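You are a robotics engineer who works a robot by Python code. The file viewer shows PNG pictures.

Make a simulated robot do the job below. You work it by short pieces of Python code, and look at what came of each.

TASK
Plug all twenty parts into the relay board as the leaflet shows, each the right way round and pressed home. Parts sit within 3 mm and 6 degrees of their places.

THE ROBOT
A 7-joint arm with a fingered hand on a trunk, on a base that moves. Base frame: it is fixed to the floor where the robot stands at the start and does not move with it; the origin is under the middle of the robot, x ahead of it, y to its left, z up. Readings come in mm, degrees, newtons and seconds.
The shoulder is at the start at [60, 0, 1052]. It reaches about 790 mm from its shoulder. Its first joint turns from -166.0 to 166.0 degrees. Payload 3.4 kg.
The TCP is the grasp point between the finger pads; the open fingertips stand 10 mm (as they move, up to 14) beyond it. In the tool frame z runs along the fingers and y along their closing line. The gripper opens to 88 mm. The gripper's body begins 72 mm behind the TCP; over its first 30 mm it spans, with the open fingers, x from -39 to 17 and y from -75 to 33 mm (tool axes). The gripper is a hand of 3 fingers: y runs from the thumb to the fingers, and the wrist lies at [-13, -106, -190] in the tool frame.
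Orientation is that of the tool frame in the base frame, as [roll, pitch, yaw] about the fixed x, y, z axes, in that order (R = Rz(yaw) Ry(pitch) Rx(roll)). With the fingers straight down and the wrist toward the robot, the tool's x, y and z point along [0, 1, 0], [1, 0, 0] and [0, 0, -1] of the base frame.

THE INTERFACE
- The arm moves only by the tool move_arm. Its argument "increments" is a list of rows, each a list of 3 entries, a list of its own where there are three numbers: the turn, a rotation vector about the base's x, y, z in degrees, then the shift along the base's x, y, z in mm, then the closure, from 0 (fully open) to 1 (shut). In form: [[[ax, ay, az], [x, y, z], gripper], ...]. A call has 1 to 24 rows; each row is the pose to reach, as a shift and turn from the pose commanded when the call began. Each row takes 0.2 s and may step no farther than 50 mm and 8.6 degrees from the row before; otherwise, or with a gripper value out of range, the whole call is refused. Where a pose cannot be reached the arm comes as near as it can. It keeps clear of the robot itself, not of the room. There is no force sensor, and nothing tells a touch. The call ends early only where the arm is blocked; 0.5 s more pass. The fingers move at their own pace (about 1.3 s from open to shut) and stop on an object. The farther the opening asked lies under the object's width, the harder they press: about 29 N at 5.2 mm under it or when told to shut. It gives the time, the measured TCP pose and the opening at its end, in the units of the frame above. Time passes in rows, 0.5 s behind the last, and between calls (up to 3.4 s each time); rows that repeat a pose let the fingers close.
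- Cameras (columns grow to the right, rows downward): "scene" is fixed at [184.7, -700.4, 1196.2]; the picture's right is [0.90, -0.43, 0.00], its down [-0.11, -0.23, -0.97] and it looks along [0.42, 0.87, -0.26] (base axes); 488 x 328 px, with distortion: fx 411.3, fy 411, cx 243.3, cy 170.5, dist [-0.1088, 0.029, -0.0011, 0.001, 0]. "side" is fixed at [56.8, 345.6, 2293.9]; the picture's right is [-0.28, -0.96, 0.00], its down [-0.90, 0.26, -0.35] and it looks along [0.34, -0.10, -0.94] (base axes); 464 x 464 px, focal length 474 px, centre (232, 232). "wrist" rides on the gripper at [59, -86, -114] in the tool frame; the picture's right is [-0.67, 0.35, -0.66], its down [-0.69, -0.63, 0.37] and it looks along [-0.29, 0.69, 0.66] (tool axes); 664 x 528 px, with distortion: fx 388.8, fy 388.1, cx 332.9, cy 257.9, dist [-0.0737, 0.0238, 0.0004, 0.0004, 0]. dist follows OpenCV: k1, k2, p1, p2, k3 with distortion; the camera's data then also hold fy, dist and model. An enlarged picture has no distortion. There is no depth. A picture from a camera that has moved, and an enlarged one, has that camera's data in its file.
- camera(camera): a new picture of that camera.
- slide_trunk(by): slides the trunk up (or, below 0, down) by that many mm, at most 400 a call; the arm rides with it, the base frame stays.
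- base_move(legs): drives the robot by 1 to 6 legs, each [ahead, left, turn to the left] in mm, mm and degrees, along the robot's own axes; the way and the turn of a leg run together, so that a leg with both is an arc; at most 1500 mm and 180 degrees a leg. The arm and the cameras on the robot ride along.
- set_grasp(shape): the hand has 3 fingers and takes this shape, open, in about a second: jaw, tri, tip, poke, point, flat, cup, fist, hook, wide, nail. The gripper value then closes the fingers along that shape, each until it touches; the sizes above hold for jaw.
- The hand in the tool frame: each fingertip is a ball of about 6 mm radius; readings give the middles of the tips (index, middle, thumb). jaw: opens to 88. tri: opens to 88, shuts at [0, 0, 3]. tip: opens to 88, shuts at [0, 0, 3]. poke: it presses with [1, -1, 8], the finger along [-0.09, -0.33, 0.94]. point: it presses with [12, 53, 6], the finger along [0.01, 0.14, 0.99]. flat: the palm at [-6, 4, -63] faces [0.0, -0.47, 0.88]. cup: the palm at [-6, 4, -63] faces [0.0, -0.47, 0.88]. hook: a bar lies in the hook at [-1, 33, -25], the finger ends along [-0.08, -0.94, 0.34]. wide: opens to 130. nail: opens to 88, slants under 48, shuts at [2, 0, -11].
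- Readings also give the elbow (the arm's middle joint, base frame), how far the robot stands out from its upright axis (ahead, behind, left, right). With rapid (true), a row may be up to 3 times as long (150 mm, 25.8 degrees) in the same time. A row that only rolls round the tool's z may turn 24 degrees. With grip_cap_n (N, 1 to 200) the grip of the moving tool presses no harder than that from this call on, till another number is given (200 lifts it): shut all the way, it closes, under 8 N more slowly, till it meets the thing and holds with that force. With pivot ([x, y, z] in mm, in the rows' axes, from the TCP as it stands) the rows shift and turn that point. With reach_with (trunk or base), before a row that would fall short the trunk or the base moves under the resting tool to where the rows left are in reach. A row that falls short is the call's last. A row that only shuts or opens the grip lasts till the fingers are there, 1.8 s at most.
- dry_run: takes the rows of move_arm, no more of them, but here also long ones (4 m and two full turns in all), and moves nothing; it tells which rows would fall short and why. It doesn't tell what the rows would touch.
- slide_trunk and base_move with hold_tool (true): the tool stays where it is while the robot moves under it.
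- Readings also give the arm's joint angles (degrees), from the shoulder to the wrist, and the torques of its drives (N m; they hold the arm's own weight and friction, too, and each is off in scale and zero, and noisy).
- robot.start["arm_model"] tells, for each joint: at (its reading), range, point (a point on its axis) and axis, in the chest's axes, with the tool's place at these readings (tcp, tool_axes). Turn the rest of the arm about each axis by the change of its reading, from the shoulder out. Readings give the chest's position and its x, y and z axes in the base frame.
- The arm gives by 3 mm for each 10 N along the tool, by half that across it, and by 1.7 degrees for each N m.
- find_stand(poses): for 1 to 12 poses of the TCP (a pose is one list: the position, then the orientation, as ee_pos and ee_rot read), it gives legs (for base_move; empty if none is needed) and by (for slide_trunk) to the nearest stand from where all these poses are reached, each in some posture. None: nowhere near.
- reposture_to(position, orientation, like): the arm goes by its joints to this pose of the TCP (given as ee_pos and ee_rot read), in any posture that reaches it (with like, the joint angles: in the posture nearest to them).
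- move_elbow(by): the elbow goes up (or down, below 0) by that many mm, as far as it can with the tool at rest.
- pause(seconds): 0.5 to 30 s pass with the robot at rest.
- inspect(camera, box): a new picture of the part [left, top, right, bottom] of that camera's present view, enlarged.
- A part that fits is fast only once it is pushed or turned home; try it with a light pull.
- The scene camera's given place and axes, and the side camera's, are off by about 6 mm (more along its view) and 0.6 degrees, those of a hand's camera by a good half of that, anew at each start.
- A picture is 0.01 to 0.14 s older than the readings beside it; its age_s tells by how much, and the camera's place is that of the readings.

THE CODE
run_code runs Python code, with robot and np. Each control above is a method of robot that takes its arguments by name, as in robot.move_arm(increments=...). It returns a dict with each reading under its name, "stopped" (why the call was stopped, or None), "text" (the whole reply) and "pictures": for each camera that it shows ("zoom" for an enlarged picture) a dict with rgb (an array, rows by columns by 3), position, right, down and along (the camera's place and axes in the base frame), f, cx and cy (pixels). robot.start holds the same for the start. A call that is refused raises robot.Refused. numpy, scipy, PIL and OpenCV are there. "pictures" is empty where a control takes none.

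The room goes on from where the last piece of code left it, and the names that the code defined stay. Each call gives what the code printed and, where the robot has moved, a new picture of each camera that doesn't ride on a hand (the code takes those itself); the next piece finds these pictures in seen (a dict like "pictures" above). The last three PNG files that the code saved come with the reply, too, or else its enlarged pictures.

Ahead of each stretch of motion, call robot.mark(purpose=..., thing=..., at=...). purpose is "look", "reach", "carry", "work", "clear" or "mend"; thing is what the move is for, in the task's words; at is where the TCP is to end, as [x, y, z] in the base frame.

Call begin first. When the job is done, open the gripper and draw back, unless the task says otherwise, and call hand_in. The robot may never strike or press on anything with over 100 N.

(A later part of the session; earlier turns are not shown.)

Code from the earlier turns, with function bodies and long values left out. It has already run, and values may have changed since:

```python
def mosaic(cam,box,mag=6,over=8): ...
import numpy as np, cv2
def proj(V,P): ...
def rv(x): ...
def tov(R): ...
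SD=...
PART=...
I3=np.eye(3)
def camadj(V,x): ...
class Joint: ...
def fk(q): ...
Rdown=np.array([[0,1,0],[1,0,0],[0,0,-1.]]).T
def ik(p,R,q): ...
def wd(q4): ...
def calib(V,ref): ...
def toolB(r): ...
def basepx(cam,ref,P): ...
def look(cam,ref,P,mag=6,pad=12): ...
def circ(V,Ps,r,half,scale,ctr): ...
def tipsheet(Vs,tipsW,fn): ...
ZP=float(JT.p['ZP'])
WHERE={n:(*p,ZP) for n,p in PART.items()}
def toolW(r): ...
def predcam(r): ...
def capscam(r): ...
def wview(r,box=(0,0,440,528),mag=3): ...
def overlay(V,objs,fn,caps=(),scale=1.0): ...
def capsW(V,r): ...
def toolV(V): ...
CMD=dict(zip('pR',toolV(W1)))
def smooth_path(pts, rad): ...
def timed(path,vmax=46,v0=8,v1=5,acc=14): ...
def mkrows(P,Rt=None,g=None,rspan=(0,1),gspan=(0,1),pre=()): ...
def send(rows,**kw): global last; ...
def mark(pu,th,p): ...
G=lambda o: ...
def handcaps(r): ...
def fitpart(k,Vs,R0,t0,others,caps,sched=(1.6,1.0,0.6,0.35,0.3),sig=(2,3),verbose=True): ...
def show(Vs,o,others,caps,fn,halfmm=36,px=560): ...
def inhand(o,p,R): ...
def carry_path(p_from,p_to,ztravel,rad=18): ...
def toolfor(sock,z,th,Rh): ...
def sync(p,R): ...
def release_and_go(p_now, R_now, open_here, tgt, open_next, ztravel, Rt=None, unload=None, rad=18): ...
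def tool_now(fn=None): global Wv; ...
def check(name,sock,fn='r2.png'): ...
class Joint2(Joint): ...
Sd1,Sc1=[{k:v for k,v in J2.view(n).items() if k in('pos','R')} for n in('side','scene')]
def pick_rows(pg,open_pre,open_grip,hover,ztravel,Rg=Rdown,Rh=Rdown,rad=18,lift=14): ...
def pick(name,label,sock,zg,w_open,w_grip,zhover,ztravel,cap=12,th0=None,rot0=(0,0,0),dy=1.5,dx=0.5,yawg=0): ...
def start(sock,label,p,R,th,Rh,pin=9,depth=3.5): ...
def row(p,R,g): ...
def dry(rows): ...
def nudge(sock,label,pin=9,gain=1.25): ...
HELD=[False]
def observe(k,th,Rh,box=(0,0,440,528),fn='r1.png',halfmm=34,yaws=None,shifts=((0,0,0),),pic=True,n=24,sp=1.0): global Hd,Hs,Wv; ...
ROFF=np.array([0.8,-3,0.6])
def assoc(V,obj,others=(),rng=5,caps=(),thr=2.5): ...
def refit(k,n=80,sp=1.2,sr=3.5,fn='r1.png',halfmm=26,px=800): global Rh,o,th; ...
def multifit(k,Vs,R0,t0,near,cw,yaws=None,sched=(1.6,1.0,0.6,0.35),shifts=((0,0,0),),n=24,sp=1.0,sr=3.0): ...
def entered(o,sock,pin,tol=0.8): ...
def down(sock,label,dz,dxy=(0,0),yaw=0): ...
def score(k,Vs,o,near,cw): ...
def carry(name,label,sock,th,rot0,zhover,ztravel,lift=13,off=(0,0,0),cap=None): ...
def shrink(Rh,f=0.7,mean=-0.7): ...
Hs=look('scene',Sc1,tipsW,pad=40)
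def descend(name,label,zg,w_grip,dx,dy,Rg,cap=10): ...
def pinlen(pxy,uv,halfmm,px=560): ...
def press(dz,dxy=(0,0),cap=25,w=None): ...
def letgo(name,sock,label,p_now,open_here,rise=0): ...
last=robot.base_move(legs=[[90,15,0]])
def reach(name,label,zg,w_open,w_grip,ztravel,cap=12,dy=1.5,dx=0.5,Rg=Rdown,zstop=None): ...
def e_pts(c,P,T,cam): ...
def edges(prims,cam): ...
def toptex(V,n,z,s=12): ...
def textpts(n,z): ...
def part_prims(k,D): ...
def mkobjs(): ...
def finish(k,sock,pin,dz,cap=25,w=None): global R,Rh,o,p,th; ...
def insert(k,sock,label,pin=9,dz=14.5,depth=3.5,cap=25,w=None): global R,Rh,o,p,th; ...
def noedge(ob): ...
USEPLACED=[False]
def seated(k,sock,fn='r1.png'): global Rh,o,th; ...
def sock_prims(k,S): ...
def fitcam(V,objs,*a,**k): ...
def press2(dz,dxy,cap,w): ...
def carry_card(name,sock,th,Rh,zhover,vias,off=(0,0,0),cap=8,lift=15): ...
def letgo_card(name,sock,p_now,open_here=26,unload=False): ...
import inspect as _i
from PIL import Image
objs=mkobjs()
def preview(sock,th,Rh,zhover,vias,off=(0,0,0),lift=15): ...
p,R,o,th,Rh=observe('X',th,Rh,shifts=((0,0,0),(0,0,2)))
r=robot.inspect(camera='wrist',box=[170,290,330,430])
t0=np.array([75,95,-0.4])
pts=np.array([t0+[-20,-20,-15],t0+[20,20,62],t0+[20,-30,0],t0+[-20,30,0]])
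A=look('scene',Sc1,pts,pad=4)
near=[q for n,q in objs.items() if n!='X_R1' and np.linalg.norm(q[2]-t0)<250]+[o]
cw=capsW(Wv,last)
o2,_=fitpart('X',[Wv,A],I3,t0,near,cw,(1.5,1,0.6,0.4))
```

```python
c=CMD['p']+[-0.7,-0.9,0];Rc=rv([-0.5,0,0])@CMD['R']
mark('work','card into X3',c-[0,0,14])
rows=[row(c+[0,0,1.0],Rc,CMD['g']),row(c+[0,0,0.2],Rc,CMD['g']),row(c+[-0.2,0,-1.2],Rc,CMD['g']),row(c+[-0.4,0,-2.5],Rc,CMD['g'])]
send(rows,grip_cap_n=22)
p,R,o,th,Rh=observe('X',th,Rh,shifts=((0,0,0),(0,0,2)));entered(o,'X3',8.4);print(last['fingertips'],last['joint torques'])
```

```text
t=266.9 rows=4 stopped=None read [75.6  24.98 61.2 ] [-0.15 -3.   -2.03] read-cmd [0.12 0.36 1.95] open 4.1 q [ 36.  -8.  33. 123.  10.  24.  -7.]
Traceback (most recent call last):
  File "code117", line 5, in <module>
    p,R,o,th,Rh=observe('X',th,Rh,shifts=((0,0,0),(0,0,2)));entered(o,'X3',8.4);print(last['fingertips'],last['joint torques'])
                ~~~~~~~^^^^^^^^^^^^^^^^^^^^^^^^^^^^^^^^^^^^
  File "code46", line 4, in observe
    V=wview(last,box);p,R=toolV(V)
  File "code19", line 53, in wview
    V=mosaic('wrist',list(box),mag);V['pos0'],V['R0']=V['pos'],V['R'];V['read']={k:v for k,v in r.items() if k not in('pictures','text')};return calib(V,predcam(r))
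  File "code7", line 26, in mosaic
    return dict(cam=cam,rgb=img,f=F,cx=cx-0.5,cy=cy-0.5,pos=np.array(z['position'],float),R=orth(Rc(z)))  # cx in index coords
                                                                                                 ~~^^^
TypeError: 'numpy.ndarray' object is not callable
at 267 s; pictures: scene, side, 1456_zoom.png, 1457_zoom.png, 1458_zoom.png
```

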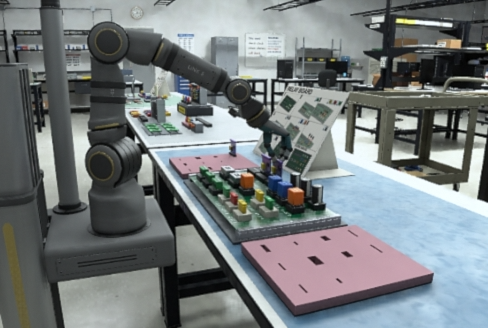

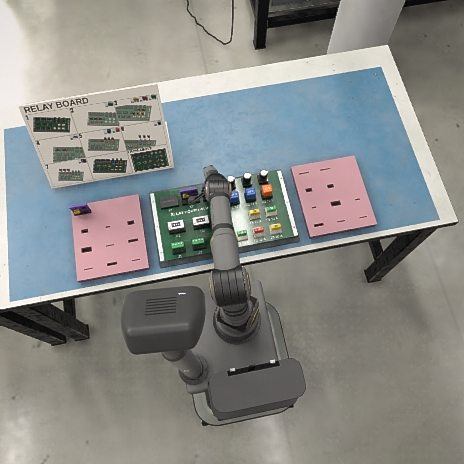

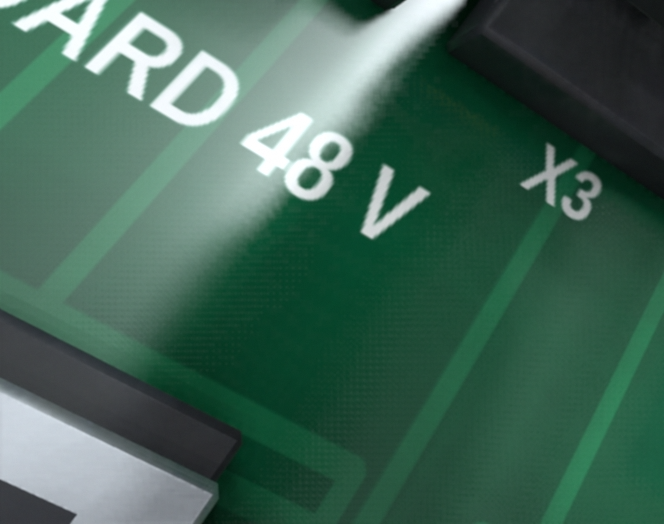

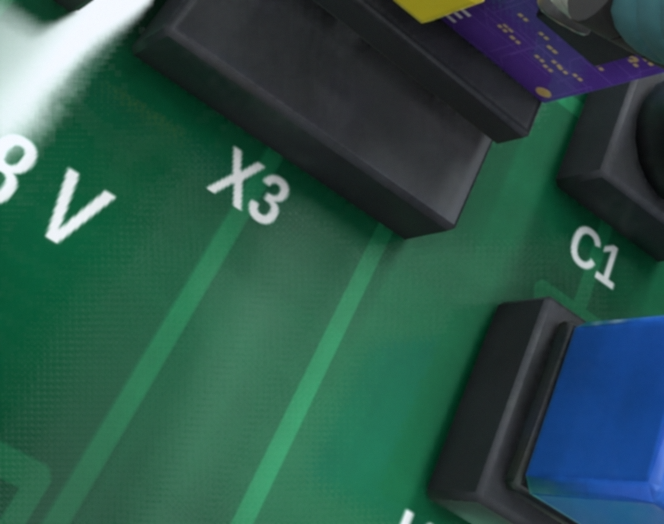

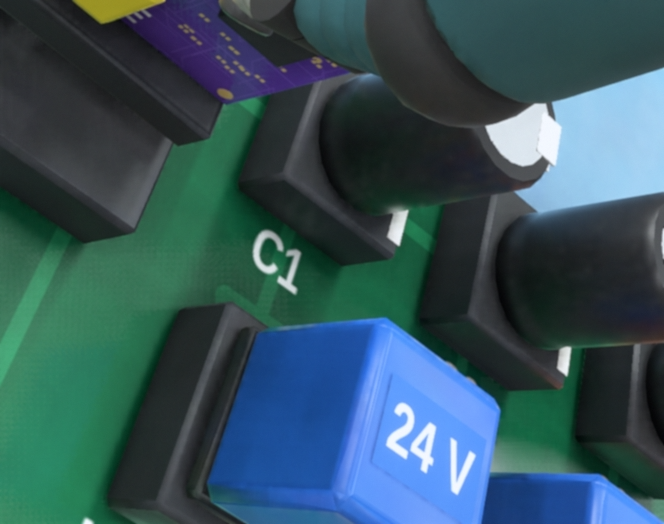

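```python
z_=robot.start['pictures']['scene'];M_=np.array([z_['right'],z_['down'],z_['along']],float)
print(Hs['R0'] if 'R0' in Hs else None, M_.T)
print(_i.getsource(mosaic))
import linecache
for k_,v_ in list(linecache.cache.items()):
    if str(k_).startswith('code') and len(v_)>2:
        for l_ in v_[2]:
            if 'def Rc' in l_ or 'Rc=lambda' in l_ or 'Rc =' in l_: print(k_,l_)
```

```text
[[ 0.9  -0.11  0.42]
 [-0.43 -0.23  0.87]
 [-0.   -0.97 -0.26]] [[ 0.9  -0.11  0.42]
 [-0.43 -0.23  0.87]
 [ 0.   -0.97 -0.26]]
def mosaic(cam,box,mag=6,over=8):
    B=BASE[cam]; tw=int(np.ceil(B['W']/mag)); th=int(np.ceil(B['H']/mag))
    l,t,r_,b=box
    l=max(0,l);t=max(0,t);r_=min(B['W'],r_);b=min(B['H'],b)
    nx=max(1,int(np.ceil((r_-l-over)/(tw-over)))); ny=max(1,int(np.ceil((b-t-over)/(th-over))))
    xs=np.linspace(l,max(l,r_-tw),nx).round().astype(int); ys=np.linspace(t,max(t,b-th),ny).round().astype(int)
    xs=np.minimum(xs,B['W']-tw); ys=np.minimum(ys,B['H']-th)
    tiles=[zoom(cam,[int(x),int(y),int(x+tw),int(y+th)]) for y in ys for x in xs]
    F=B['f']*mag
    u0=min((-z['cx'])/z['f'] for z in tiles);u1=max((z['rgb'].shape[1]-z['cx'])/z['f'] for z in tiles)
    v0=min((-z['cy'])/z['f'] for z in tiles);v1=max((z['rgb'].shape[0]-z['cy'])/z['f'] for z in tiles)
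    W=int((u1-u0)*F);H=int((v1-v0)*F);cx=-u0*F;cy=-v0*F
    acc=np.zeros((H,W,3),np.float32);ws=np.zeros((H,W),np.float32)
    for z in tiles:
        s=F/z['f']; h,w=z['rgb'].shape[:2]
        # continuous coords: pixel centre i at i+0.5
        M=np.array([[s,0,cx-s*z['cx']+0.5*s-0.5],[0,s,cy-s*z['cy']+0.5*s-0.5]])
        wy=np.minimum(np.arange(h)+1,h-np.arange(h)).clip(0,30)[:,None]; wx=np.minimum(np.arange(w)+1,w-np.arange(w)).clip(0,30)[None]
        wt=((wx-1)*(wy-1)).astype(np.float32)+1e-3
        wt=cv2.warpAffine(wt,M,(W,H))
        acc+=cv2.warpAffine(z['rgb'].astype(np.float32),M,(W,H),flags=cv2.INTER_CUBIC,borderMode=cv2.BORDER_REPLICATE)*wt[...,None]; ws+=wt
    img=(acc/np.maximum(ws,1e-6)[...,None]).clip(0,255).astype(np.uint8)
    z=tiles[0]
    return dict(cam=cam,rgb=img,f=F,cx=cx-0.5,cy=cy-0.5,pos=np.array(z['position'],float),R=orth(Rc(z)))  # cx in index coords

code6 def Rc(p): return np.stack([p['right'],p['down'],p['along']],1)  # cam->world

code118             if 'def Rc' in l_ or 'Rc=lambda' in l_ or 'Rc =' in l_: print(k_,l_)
at 267 s; pictures: none, as the robot has not moved
```

```python
def Rc(p): return np.stack([p['right'],p['down'],p['along']],1)
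p,R,o,th,Rh=observe('X',th,Rh,shifts=((0,0,0),(0,0,2)));entered(o,'X3',8.4);print(last['fingertips'],last['joint torques'],CMD['p'])
```

```text
cam fit n=99 med=0.19 in=0.83 shift [ 0.14  1.53 -0.42  0.03 -0.01 -0.03] sd [0.08 0.07 0.06]
  tool [76.59 23.56 61.39] [-0.16 -3.   -1.99] vs cmd [ 1.12 -1.05  2.14] [ 0.29  0.07 -0.07] q 0.83 vs read [ 1.   -1.41  0.19]
  scores [67. 67. 67. 67. 67. 67. 67. 67.]
  part fit n [149, 124] med=0.37 in=0.86 pos [74.88 25.29  5.96] rot [2.69 0.56 0.1 ] sd [0.03 0.02 0.05 0.04 0.06 0.05]
  in hand [ 1.77 -4.67 55.25] [2.84 3.6  2.02] change [ 2.09  0.62 -0.69] [ 2.56  0.09 -0.12]
  tip off [-0.2   0.69] z 5.96 rot [2.69 0.56 0.1 ] OK
[[4.0, 6.7, 2.8], [-9.1, 8.0, 2.8], [-0.7, -7.1, 2.3]] [-0.32, -2.16, -0.55, -1.72, 0.04, 0.31, -0.11] [75.47 24.62 59.25]
at 267 s; pictures: r1.png
```

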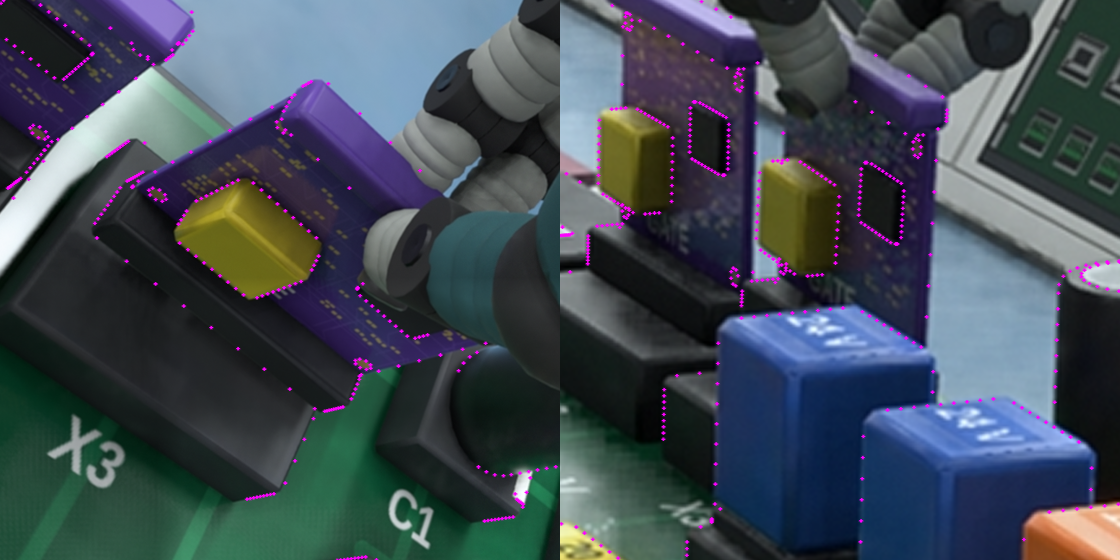

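```python
press(13.5,(-2.2,1.3),25)
p,R,o,th,Rh=observe('X',th,Rh,pic=False,n=1);seated('X','X3')
```

```text
t=268.2 rows=5 stopped=None read [74.31 28.28 53.6 ] [-0.26 -3.6  -1.92] read-cmd [1.04 2.36 7.85] open 4.0 q [ 36.  -7.  34. 124.   8.  21.  -6.]
  tips [[5.2, 7.3, 2.8], [-11.0, 8.2, 2.7], [-0.7, -7.1, 2.3]] tq [0.22, 2.53, -0.26, 3.04, -0.2, 2.03, -0.16]
  cam fit n=98 med=0.22 in=0.84 shift [ 0.6   0.67 -1.28  0.03 -0.   -0.05] sd [0.07 0.07 0.06]
  tool [75.77 25.98 52.95] [-0.28 -3.6  -1.87] vs cmd [2.5  0.07 7.2 ] [ 0.15 -0.53  0.05] q 0.84 vs read [ 1.46 -2.3  -0.65]
  scores [0.]
  part fit n [134, 105] med=0.31 in=0.87 pos [74.74 25.27 -0.74] rot [0.18 0.02 0.06] sd [0.03 0.02 0.05 0.04 0.06 0.05]
  in hand [-0.54 -4.38 53.52] [0.46 3.62 1.93] change [-2.31  0.29 -1.73] [-2.38 -0.02 -0.02]
  scores [63. 63. 63. 63. 63. 63. 63. 63.]
  part fit n [136, 106] med=0.32 in=0.86 pos [74.74 25.26 -0.74] rot [0.17 0.01 0.06] sd [0.03 0.02 0.05 0.04 0.06 0.05]
  seat off [-0.26  0.26 -0.34] in hand [-0.54 -4.38 53.53]
at 268 s; pictures: scene, side, r1.png
```

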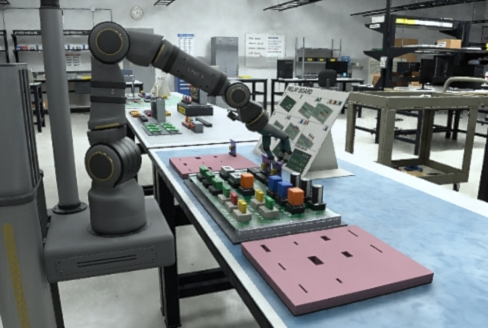

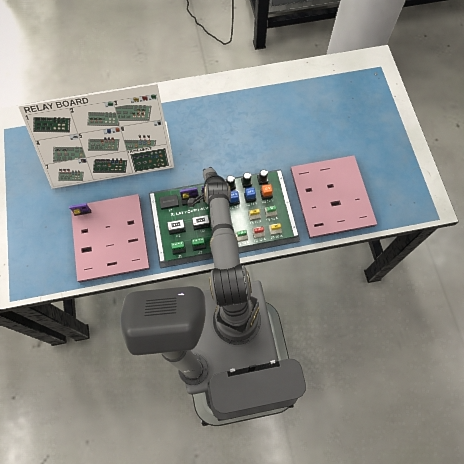

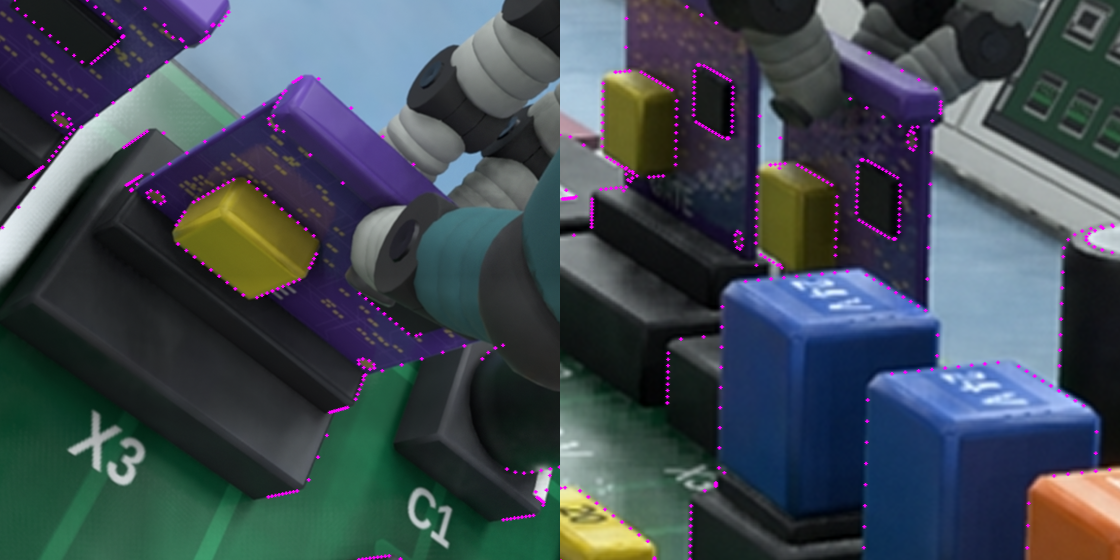

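```python
letgo_card('X_R2','X3',p,unload=True)
Rg=rv([0,-3,0])@Rdown
reach('X_L','card for X1',57,26,0,80,dy=1.0,dx=2.3,cap=8,Rg=Rg,zstop=54)
p,R=tool_now('r1.png')
check('X_R2','X3')
```

```text
t=269.8 rows=3 stopped=None read [76.82 29.5  51.8 ] [-0.25 -3.   -2.03] read-cmd [ 1.05  3.51 -0.85] open 24.6 q [ 36.  -6.  34. 124.   8.  22.  -5.]
t=273.7 rows=14 stopped=None read [ 99.29 454.84  53.4 ] [-0.01 -2.9  -0.23] read-cmd [-0.51  3.84 -0.6 ] open 24.4 q [-32.  55.  49.  50. -76.  74.  73.]
  tips [[5.8, 19.2, 4.4], [-9.9, 19.1, 3.0], [-0.3, -20.4, 2.1]]
  cam fit n=142 med=0.28 in=0.94 shift [ 0.59 -0.2  -1.13 -0.01 -0.    0.02] sd [0.09 0.07 0.09]
  tool [100.67 451.64  52.86] [ 0.01 -2.9  -0.25] vs cmd [ 0.87  0.64 -1.14] [ 0.01  0.1  -0.25]
  part fit n [125, 186] med=0.22 in=0.94 pos [74.84 25.05 -0.25] rot [0.07 0.52 0.13] sd [0.04 0.03 0.05 0.1  0.13 0.1 ]
  X_R2 in X3: off [-0.16  0.05 -0.01] [0.07 0.52 0.13]
at 274 s; pictures: scene, side, r1.png, r2.png
```

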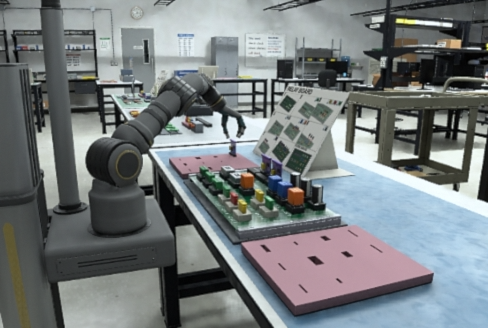

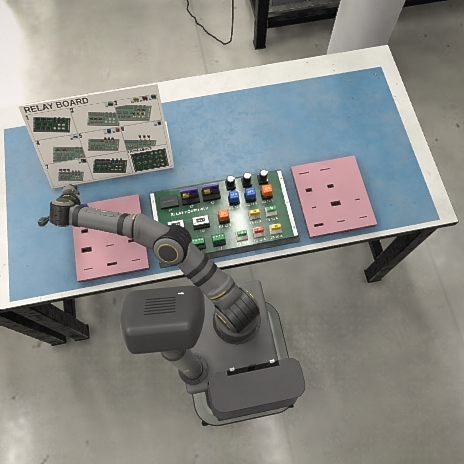

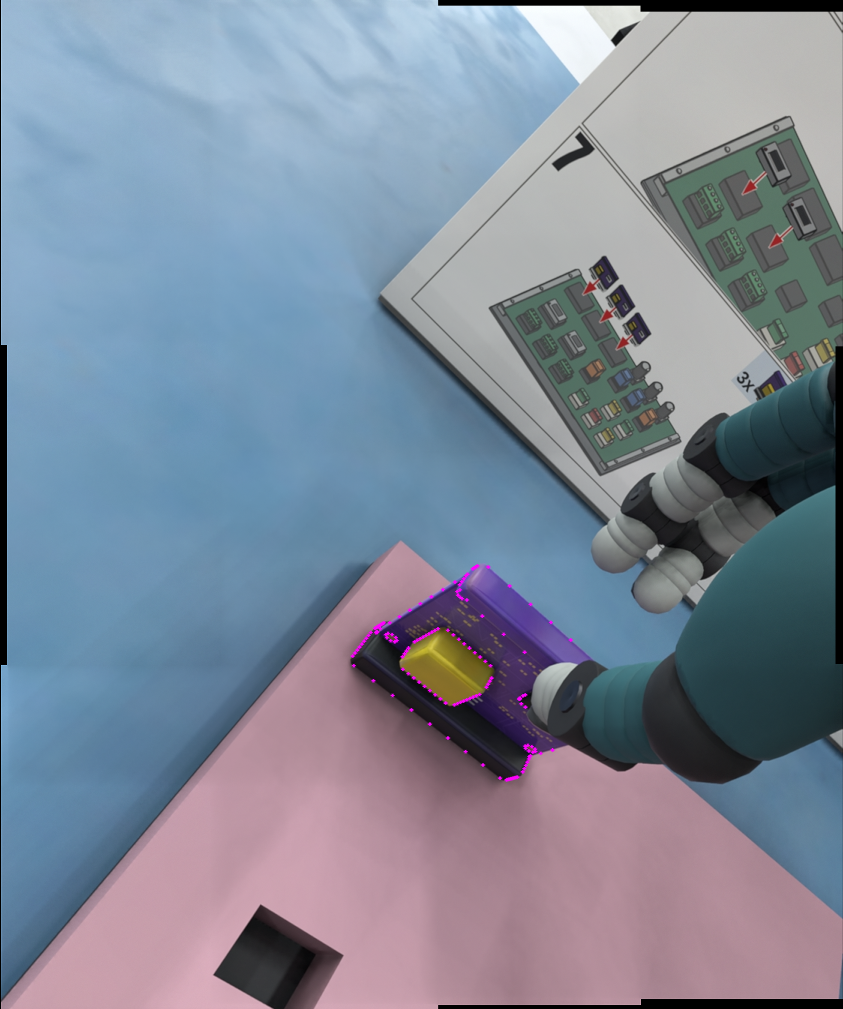

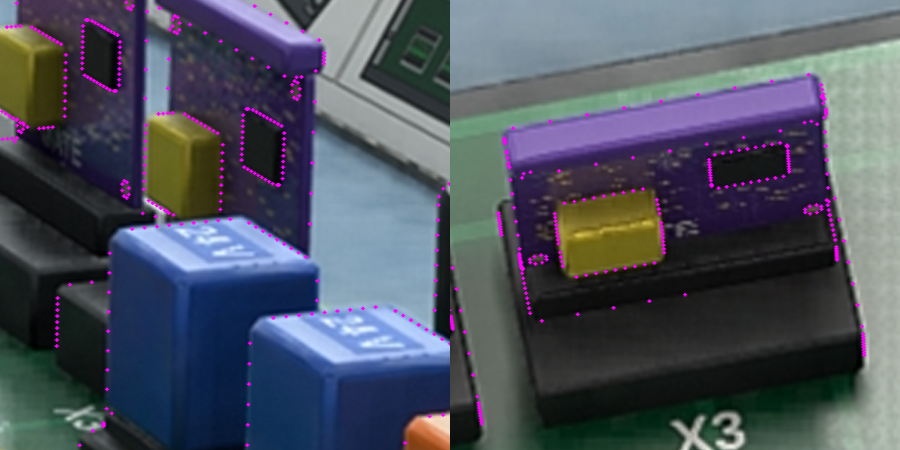

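```python
sync(p,R);descend('X_L','card for X1',57.8,0,2.2,0.8,R,cap=8)
p,R=tool_now('r1.png')
th=R.T@(np.array(WHERE['X_L'])-p);Rh=R.T
print(th,tov(Rdown@Rh))
th=th+[0.3,-0.2,-0.8]
preview('X1',th,Rh,15,[(90,385,88)],off=(0,0,0))
```

```text
t=276.1 rows=4 stopped=None read [ 98.41 454.66  37.4 ] [-0.01 -2.9  -0.23] read-cmd [-1.29  3.86 -0.07] open 2.1 q [-31.  55.  48.  53. -76.  72.  76.]
  tips [[5.1, 5.0, 4.1], [-9.0, 7.1, 2.9], [0.1, -11.6, 2.3]]
  cam fit n=108 med=0.76 in=0.58 shift [ 1.78 -0.79  1.61 -0.01  0.01 -0.01] sd [0.11 0.07 0.15]
  tool [100.98 450.83  39.63] [-0.02 -2.9  -0.24] vs cmd [1.28 0.03 2.15] [-0.03  0.    0.01]
[-0.83 -6.51 59.7 ] [0.02 2.9  0.24]
[ 99. 449.  64.] tab z -4 y range 420 476
[ 97. 431.  76.] tab z 8 y range 402 458
[ 92. 399.  84.] tab z 17 y range 370 426
[ 89. 359.  88.] tab z 21 y range 330 386
[ 87. 318.  88.] tab z 21 y range 289 345
[ 84. 278.  88.] tab z 21 y range 249 305
[ 82. 237.  88.] tab z 21 y range 208 264
[ 81. 201.  88.] tab z 21 y range 172 228
[ 79. 177.  86.] tab z 19 y range 148 204
[ 79. 166.  78.] tab z 10 y range 137 193
[ 79. 166.  74.] tab z 7 y range 137 193
13
at 276 s; pictures: scene, side, r1.png
```

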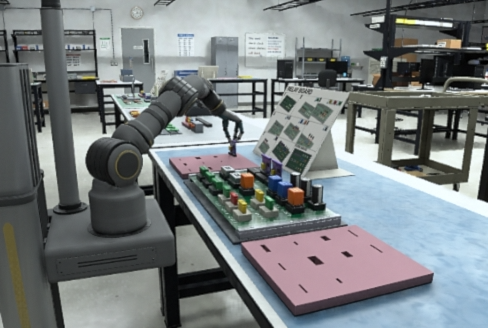

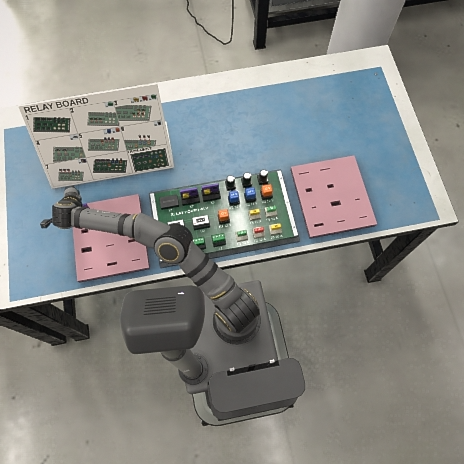

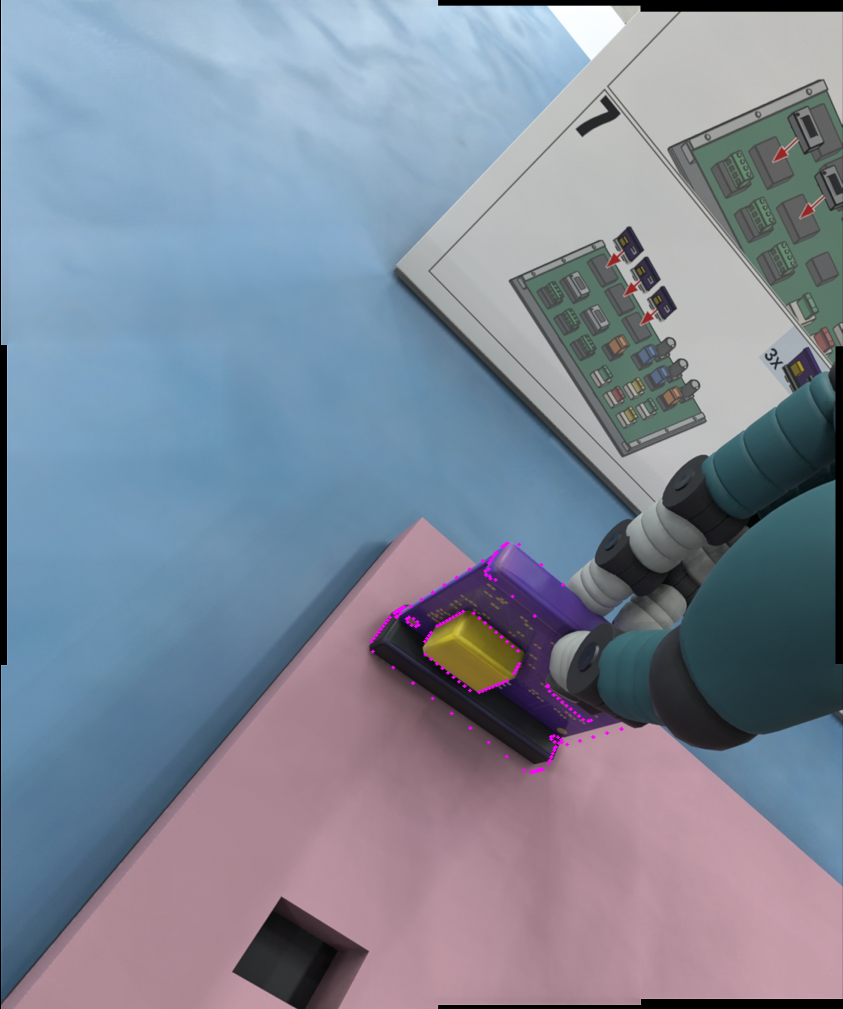

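```python
V=wview(last);V['pos']=V['pos']+ROFF
p0,R0=toolV(V);print('pred tool',p0)
V['pos']=V['pos']+(CMD['p']-p0);Wv=V;p,R=toolV(Wv);print(p)
t0=np.array([*PART['X_L'],ZP])
Hs=look('scene',Sc1,np.array([t0+[-20,-35,-10],t0+[20,35,85],t0+[20,-35,0],t0+[-20,35,0]]),pad=4)
Ds=look('side',Sd1,np.array([t0+[-20,-35,-10],t0+[20,35,85],t0+[20,-35,0],t0+[-20,35,0]]),pad=4)
cw=capsW(Wv,last);HELD[0]=False
o,_=multifit('X',[Wv,Hs],I3,t0,[],cw,n=24,sp=1.0);HELD[0]=True
print(o[2]-t0,tov(o[1]));th,Rh=inhand(o,p,R);print(th,tov(Rdown@Rh))
show([Wv,Hs],o,[],cw,'r1.png',55,640)
Image.fromarray(Hs['rgb']).resize((Hs['rgb'].shape[1]*3,Hs['rgb'].shape[0]*3),Image.BICUBIC).save('z.png')
```

```text
pred tool [ 99.21 451.66  38.  ]
[ 99.7  450.8   37.47]
  scores [50. 50. 50. 50. 50. 50. 50. 50.]
  part fit n [132, 175] med=0.55 in=0.72 pos [ 96.63 450.56 -20.34] rot [ 0.01 -1.03  3.63] sd [0.04 0.02 0.05 0.03 0.07 0.05]
[-0.87  0.56 -0.01] [ 0.01 -1.03  3.63]
[-0.25 -5.99 57.58] [0.11 1.87 3.86]
at 276 s; pictures: r1.png, z.png
```

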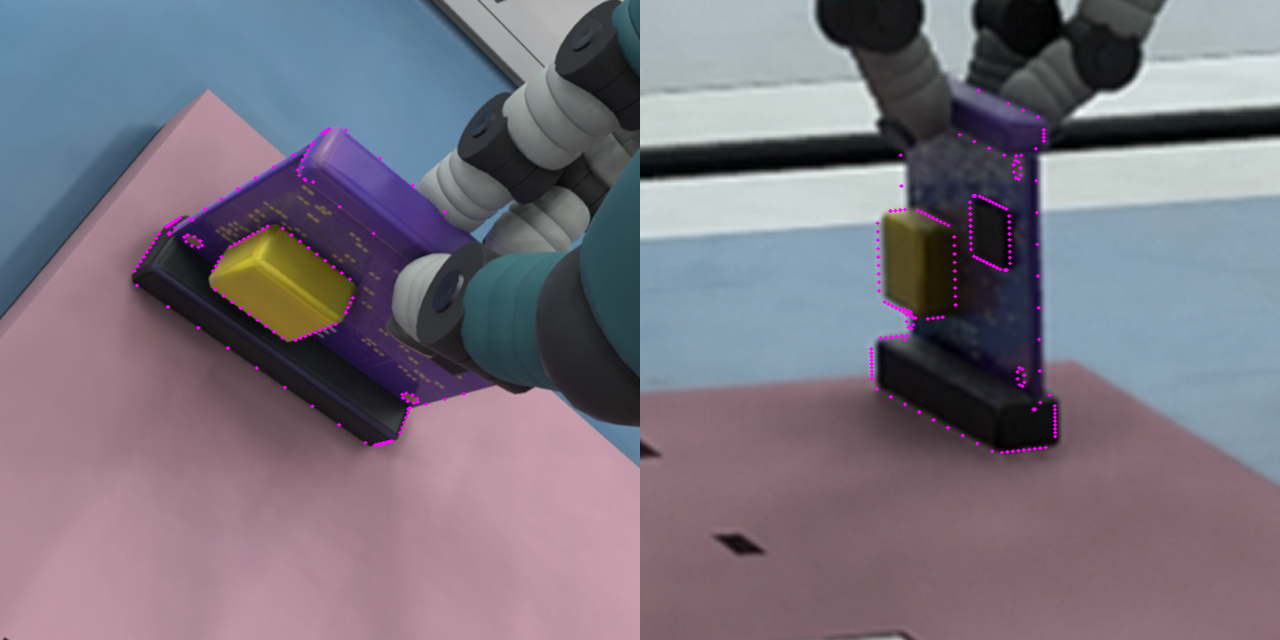

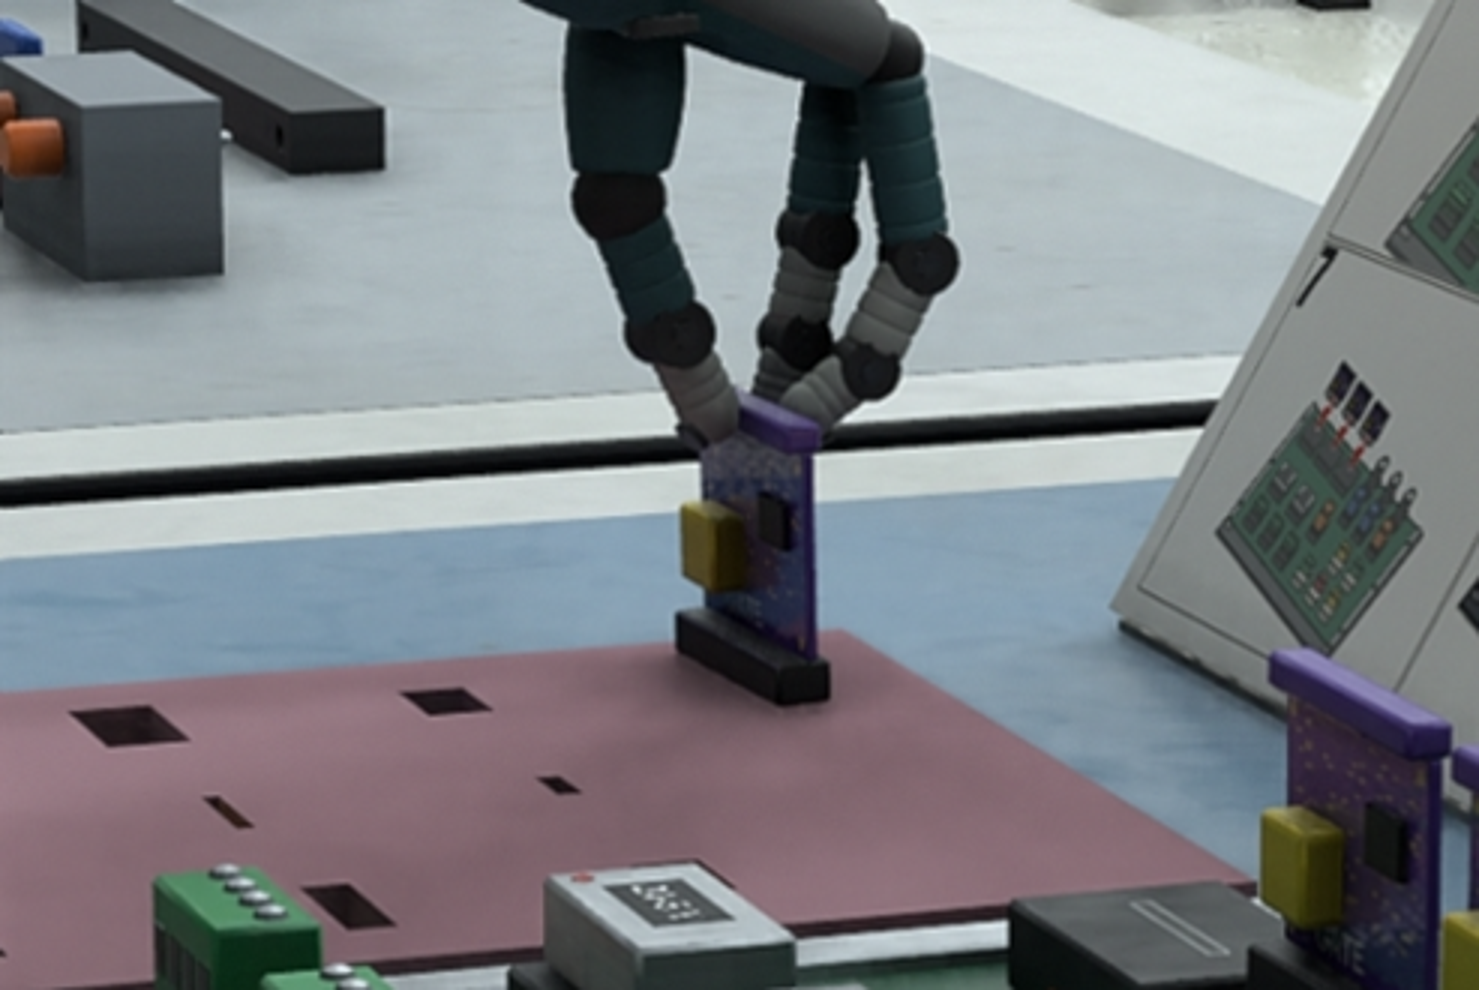

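```python
r=robot.camera(camera='wrist');print({k:v for k,v in r.items() if k not in('pictures',)})
print(last['text'])
```

```text
{'stopped': None, 'text': 'taken', 'taken': ''}
time_s: 276.1
ee_pos: [780.4, 650.6, 918.6]
ee_rot: [177.1, 0.0, 84.9]
opening: 2.1
shape: jaw
fingertips: [[5.1, 5.0, 4.1], [-9.0, 7.1, 2.9], [0.1, -11.6, 2.3]]
joint angles: [-30.8, 54.8, 48.1, 52.9, -76.2, 71.7, 75.6]
joint torques: [-0.01, -11.9, 2.82, -3.33, -0.31, -0.2, 0.06]
elbow: [498.5, 376.9, 1104.9]
joints allow a turn about the tool's z of: [20.0, -90.0]
trunk travel left (down, up): [-445.0, 145.0]
robot x, y, heading: [247.1, 266.3, -5.1]
stands out: [536.0, 279.0, 508.0, 277.0]
chest position: [249.9, 264.6, 971.5]
chest axes: [[0.9962, -0.0876, 0.0001], [0.0876, 0.9962, -0.0013], [0.0, 0.0013, 1.0]]
at 276 s; pictures: none, as the robot has not moved
```

```python
mark('carry','card to X1',toolfor('X1',15,th,Rh)[0])
send([row(CMD['p']+[-0.6,0,2.5],CMD['R'],CMD['g']),row(CMD['p']+[-1.2,0,6],CMD['R'],CMD['g'])],grip_cap_n=9)
print(last['fingertips'])
V=wview(last);V['pos']=V['pos']+ROFF
p0,R0=toolV(V);print('pred tool',p0)
V['pos']=V['pos']+(CMD['p']-p0);Wv=V;p,R=toolV(Wv);print(p)
t0=p+R@th
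Hs=look('scene',Sc1,np.array([t0+[-20,-35,-10],t0+[20,35,85],t0+[20,-35,0],t0+[-20,35,0]]),pad=4)
cw=capsW(Wv,last)
o,_=multifit('X',[Wv,Hs],R@Rh,t0,[],cw,n=24,sp=1.2,shifts=((0,0,0),(0,0,-5)))
print(o[2]-[97.5,450,ZP],tov(o[1]));th,Rh=inhand(o,p,R);print(th,tov(Rdown@Rh))
show([Wv,Hs],o,[],cw,'r1.png',55,640)
```

```text
t=277.0 rows=2 stopped=None read [ 99.25 454.13  43.8 ] [-0.01 -2.9  -0.23] read-cmd [0.75 3.33 0.33] open 2.7 q [-31.  54.  48.  52. -76.  72.  75.]
[[5.1, 5.0, 4.1], [-9.7, 5.3, 3.1], [0.1, -11.6, 2.3]]
pred tool [100.05 451.13  44.4 ]
[ 98.5  450.8   43.47]
  scores [16. 16. 16. 16. 16. 16. 16. 16.]
  part fit n [129, 124] med=0.46 in=0.81 pos [ 95.71 449.76 -13.28] rot [-1.05 -1.71  3.35] sd [0.04 0.02 0.06 0.04 0.07 0.06]
[-1.79 -0.24  7.05] [-1.05 -1.71  3.35]
[-1.05 -5.66 56.54] [-0.96  1.19  3.6 ]
at 277 s; pictures: scene, side, r1.png
```

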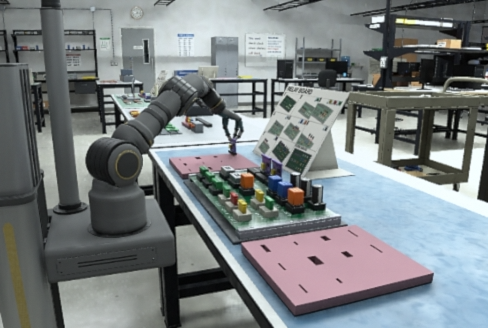

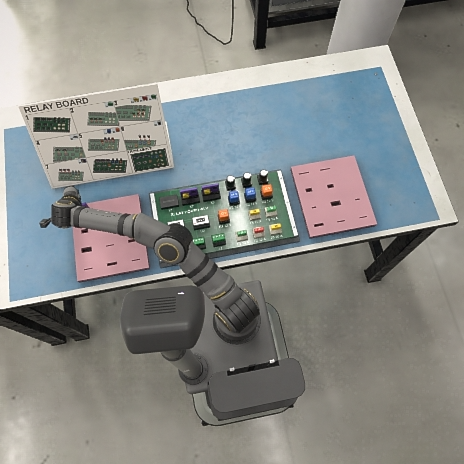

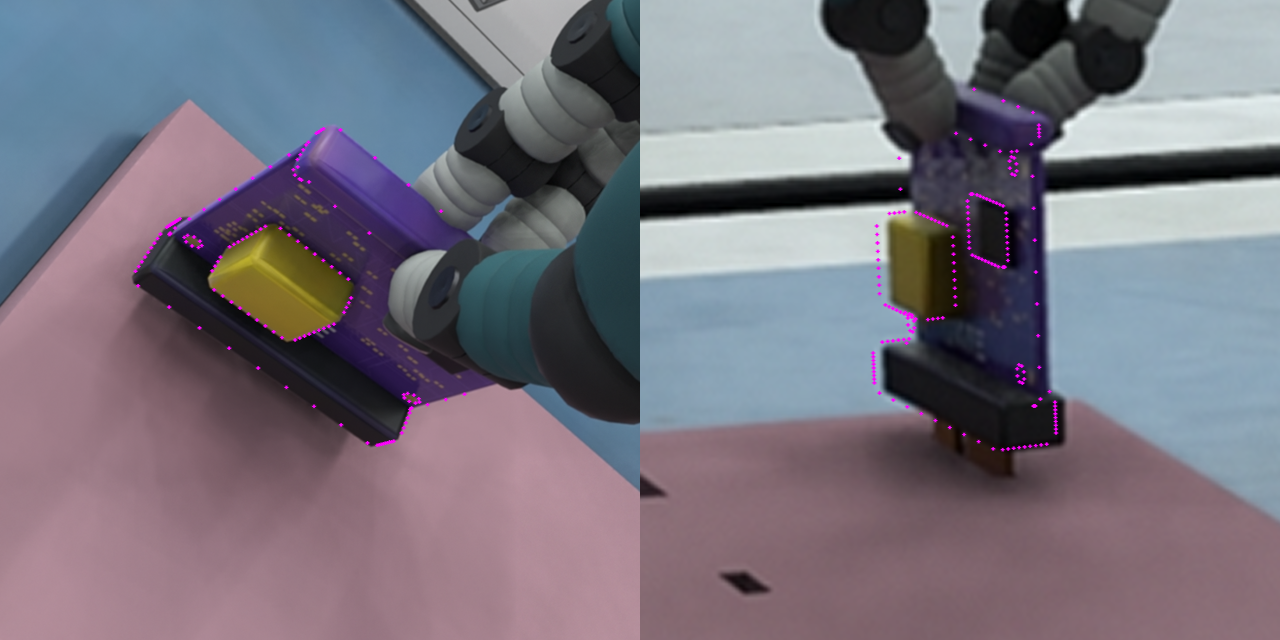

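```python
th=np.array([-0.7,-5.8,57.0]);Rh=Rdown.T@rv([-0.4,1.5,3.6])
carry_card('X_L','X1',th,Rh,15,[(90,385,88)],off=(-0.7,0,0),cap=9,lift=10)
p,R,o,th,Rh=observe('X',th,Rh,sp=1.5)
```

```text
[[98, 449, 65], [96, 430, 76], [92, 399, 85], [89, 358, 88], [86, 317, 88], [84, 276, 88], [82, 235, 88], [80, 199, 88], [79, 174, 86], [79, 165, 76], [79, 165, 72]]
t=280.2 rows=13 stopped=None read [ 77.09 166.51  73.7 ] [ 0.65 -1.72 -3.24] read-cmd [-1.54  1.53  1.57] open 3.1 q [ 44.  -1.  67. 113. -28.  34.  45.]
  tips [[5.1, 5.0, 4.1], [-8.8, 6.8, 3.8], [-0.1, -10.1, 1.9]]
  cam fit n=26 med=0.49 in=0.85 shift [-0.26  0.82  1.31  0.02 -0.01 -0.02] sd [0.1  0.31 0.34]
  tool [ 77.66 164.39  75.6 ] [ 0.65 -1.72 -3.21] vs cmd [-0.97 -0.6   3.47] [ 0.24 -0.23  0.39] q 0.85 vs read [ 0.57 -2.13  1.9 ]
  scores [68. 68. 68. 68. 68. 68. 68. 68.]
  part fit n [141, 162] med=0.34 in=0.84 pos [ 71.84 164.86  17.19] rot [0.99 3.68 0.08] sd [0.03 0.02 0.04 0.04 0.06 0.05]
  in hand [-0.57 -7.56 58.21] [0.24 5.43 3.26] change [ 0.13 -1.76  1.21] [ 0.51  3.94 -0.36]
at 280 s; pictures: scene, side, r1.png
```

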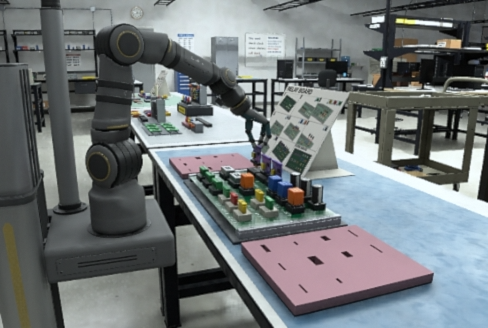

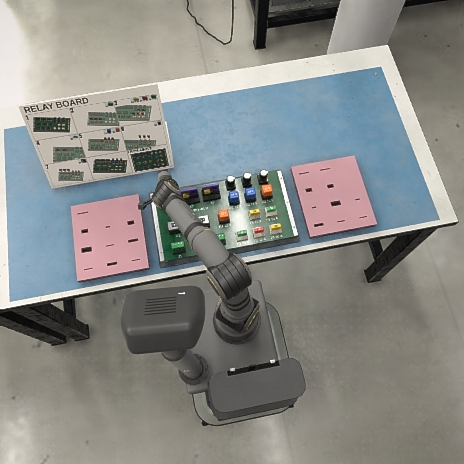

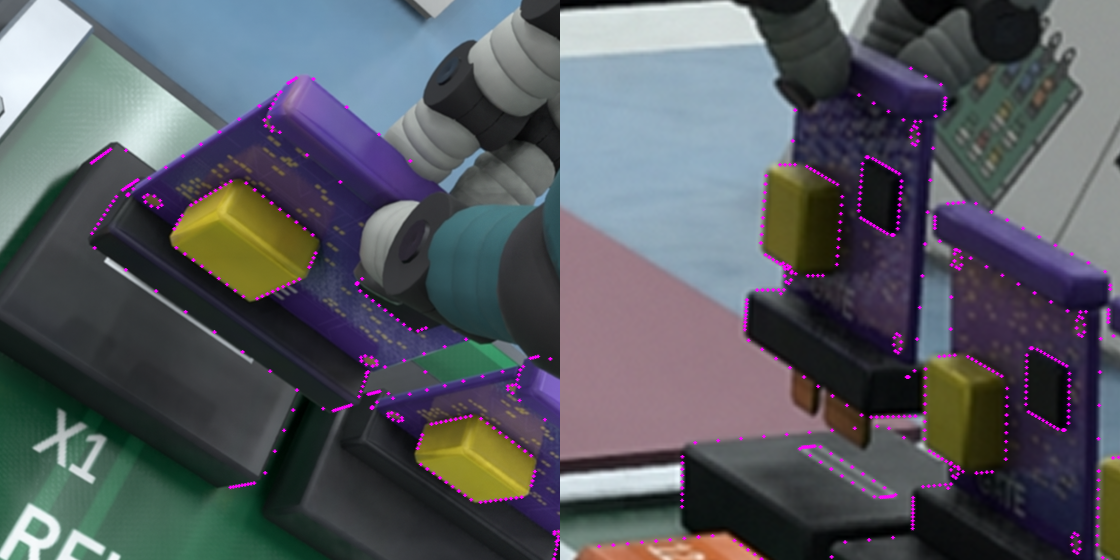

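```python
USEPLACED[0]=True
WHERE['X_R1']=(75,95,-0.3);WHERE['X_R2']=(75,25,-0.3);objs=mkobjs()
p,R,o,th,Rh=observe('X',th,Rh,sp=1.0)
overlay(Wv,objs,'r2.png',capsW(Wv,last),0.7)
```

```text
cam fit n=248 med=0.61 in=0.74 shift [-0.14  0.58  1.21  0.01 -0.03  0.02] sd [0.09 0.1  0.09]
  tool [ 77.74 164.16  75.47] [ 0.69 -1.71 -3.24] vs cmd [-0.89 -0.82  3.33] [ 0.27 -0.22  0.36] q 0.74 vs read [ 0.65 -2.35  1.77]
  scores [79. 78. 78. 78. 78. 78. 78. 78.]
  part fit n [147, 161] med=0.33 in=0.88 pos [ 71.77 164.73  17.38] rot [0.99 3.59 0.05] sd [0.03 0.02 0.04 0.04 0.06 0.05]
  in hand [-0.51 -7.7  57.88] [0.2  5.32 3.25] change [ 0.06 -0.14 -0.33] [-0.03 -0.11 -0.  ]
at 280 s; pictures: r1.png, r2.png
```

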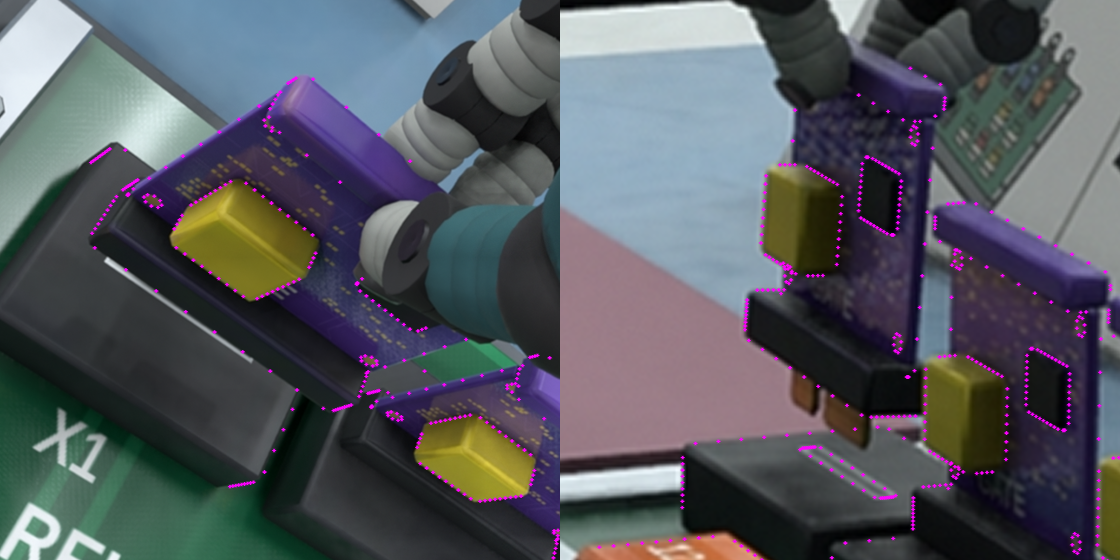

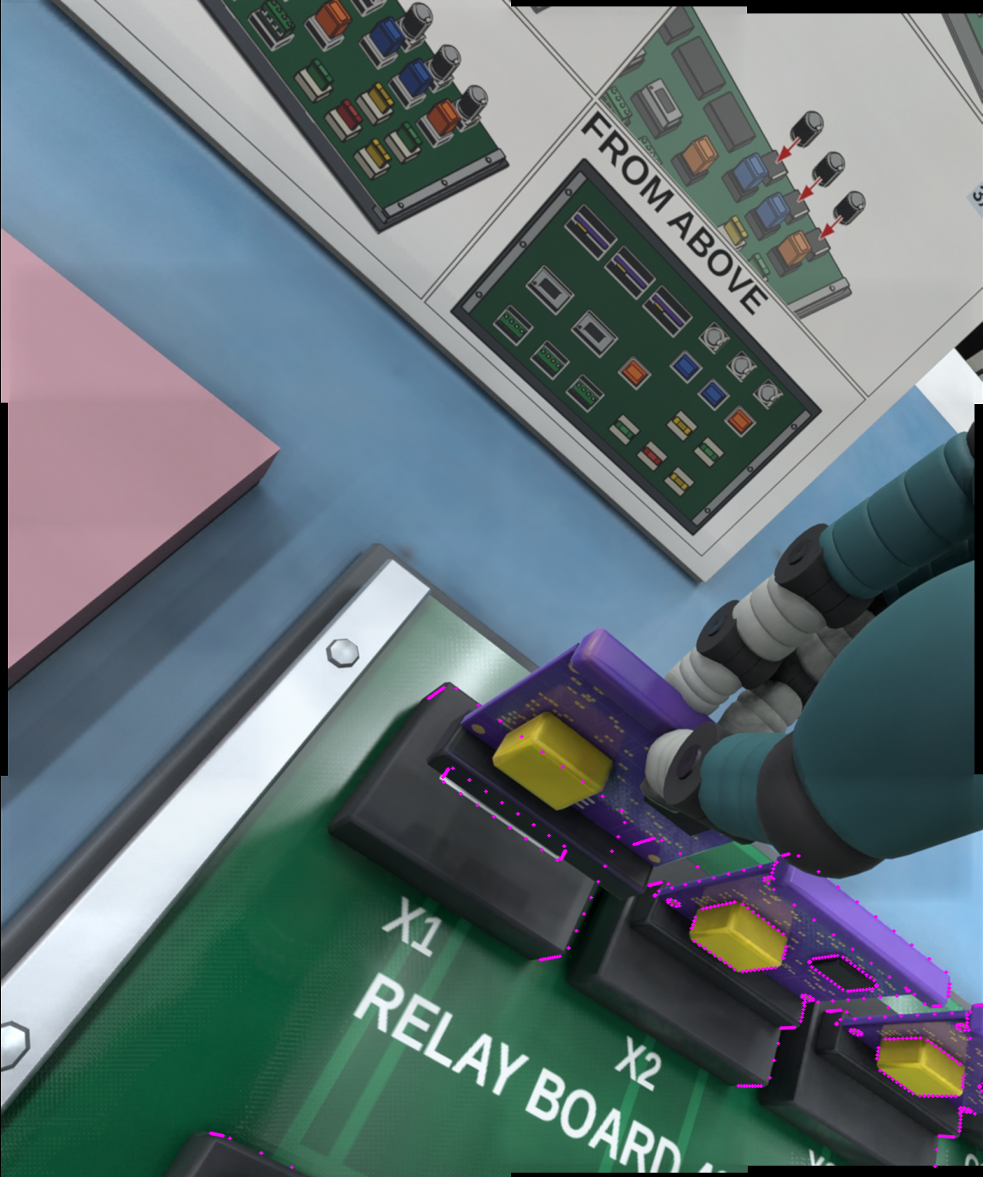

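```python
sync(p,R);pt,Rt=toolfor('X1',8.4+2.6,th,Rh);print(pt,tov(Rt@Rdown.T))
mid=(p+pt)/2;mid[:2]=p[:2]*0.35+pt[:2]*0.65
mark('work','card into X1',pt-[0,0,11.4])
send(mkrows(np.array([mid,pt+[0,0,0.8],pt]),Rt,rspan=(0,0.6)))
p,R,o,th,Rh=observe('X',th,Rh,sp=0.8);entered(o,'X1',8.4);print(last['fingertips'])
```

```text
[ 77.32 165.43  69.34] [-0.2  -5.32 -3.25]
t=281.1 rows=3 stopped=None read [ 77.2  167.53  67.3 ] [-0.54 -4.89 -3.21] read-cmd [-0.12  2.1  -2.04] open 3.1 q [ 44.  -2.  68. 117. -33.  31.  52.]
  cam fit n=235 med=0.61 in=0.69 shift [-0.14  0.44  0.34 -0.01 -0.    0.04] sd [0.11 0.11 0.11]
  tool [ 77.83 164.96  68.21] [-0.52 -4.89 -3.24] vs cmd [ 0.51 -0.47 -1.13] [-0.3   0.44 -0.01] q 0.69 vs read [ 0.63 -2.57  0.91]
  scores [79. 79. 79. 79. 79. 79. 79. 79.]
  part fit n [141, 156] med=0.28 in=0.91 pos [ 74.63 164.39  10.36] rot [-0.29  0.49  0.07] sd [0.03 0.02 0.04 0.04 0.07 0.05]
  in hand [-0.37 -8.09 57.38] [0.22 5.37 3.33] change [ 0.14 -0.39 -0.5 ] [0.02 0.05 0.07]
  tip off [-0.44 -0.65] z 10.36 rot [-0.29  0.49  0.07] NOT IN
[[5.1, 5.0, 4.1], [-8.8, 6.8, 3.8], [-0.1, -10.1, 1.9]]
at 281 s; pictures: scene, side, r1.png
```

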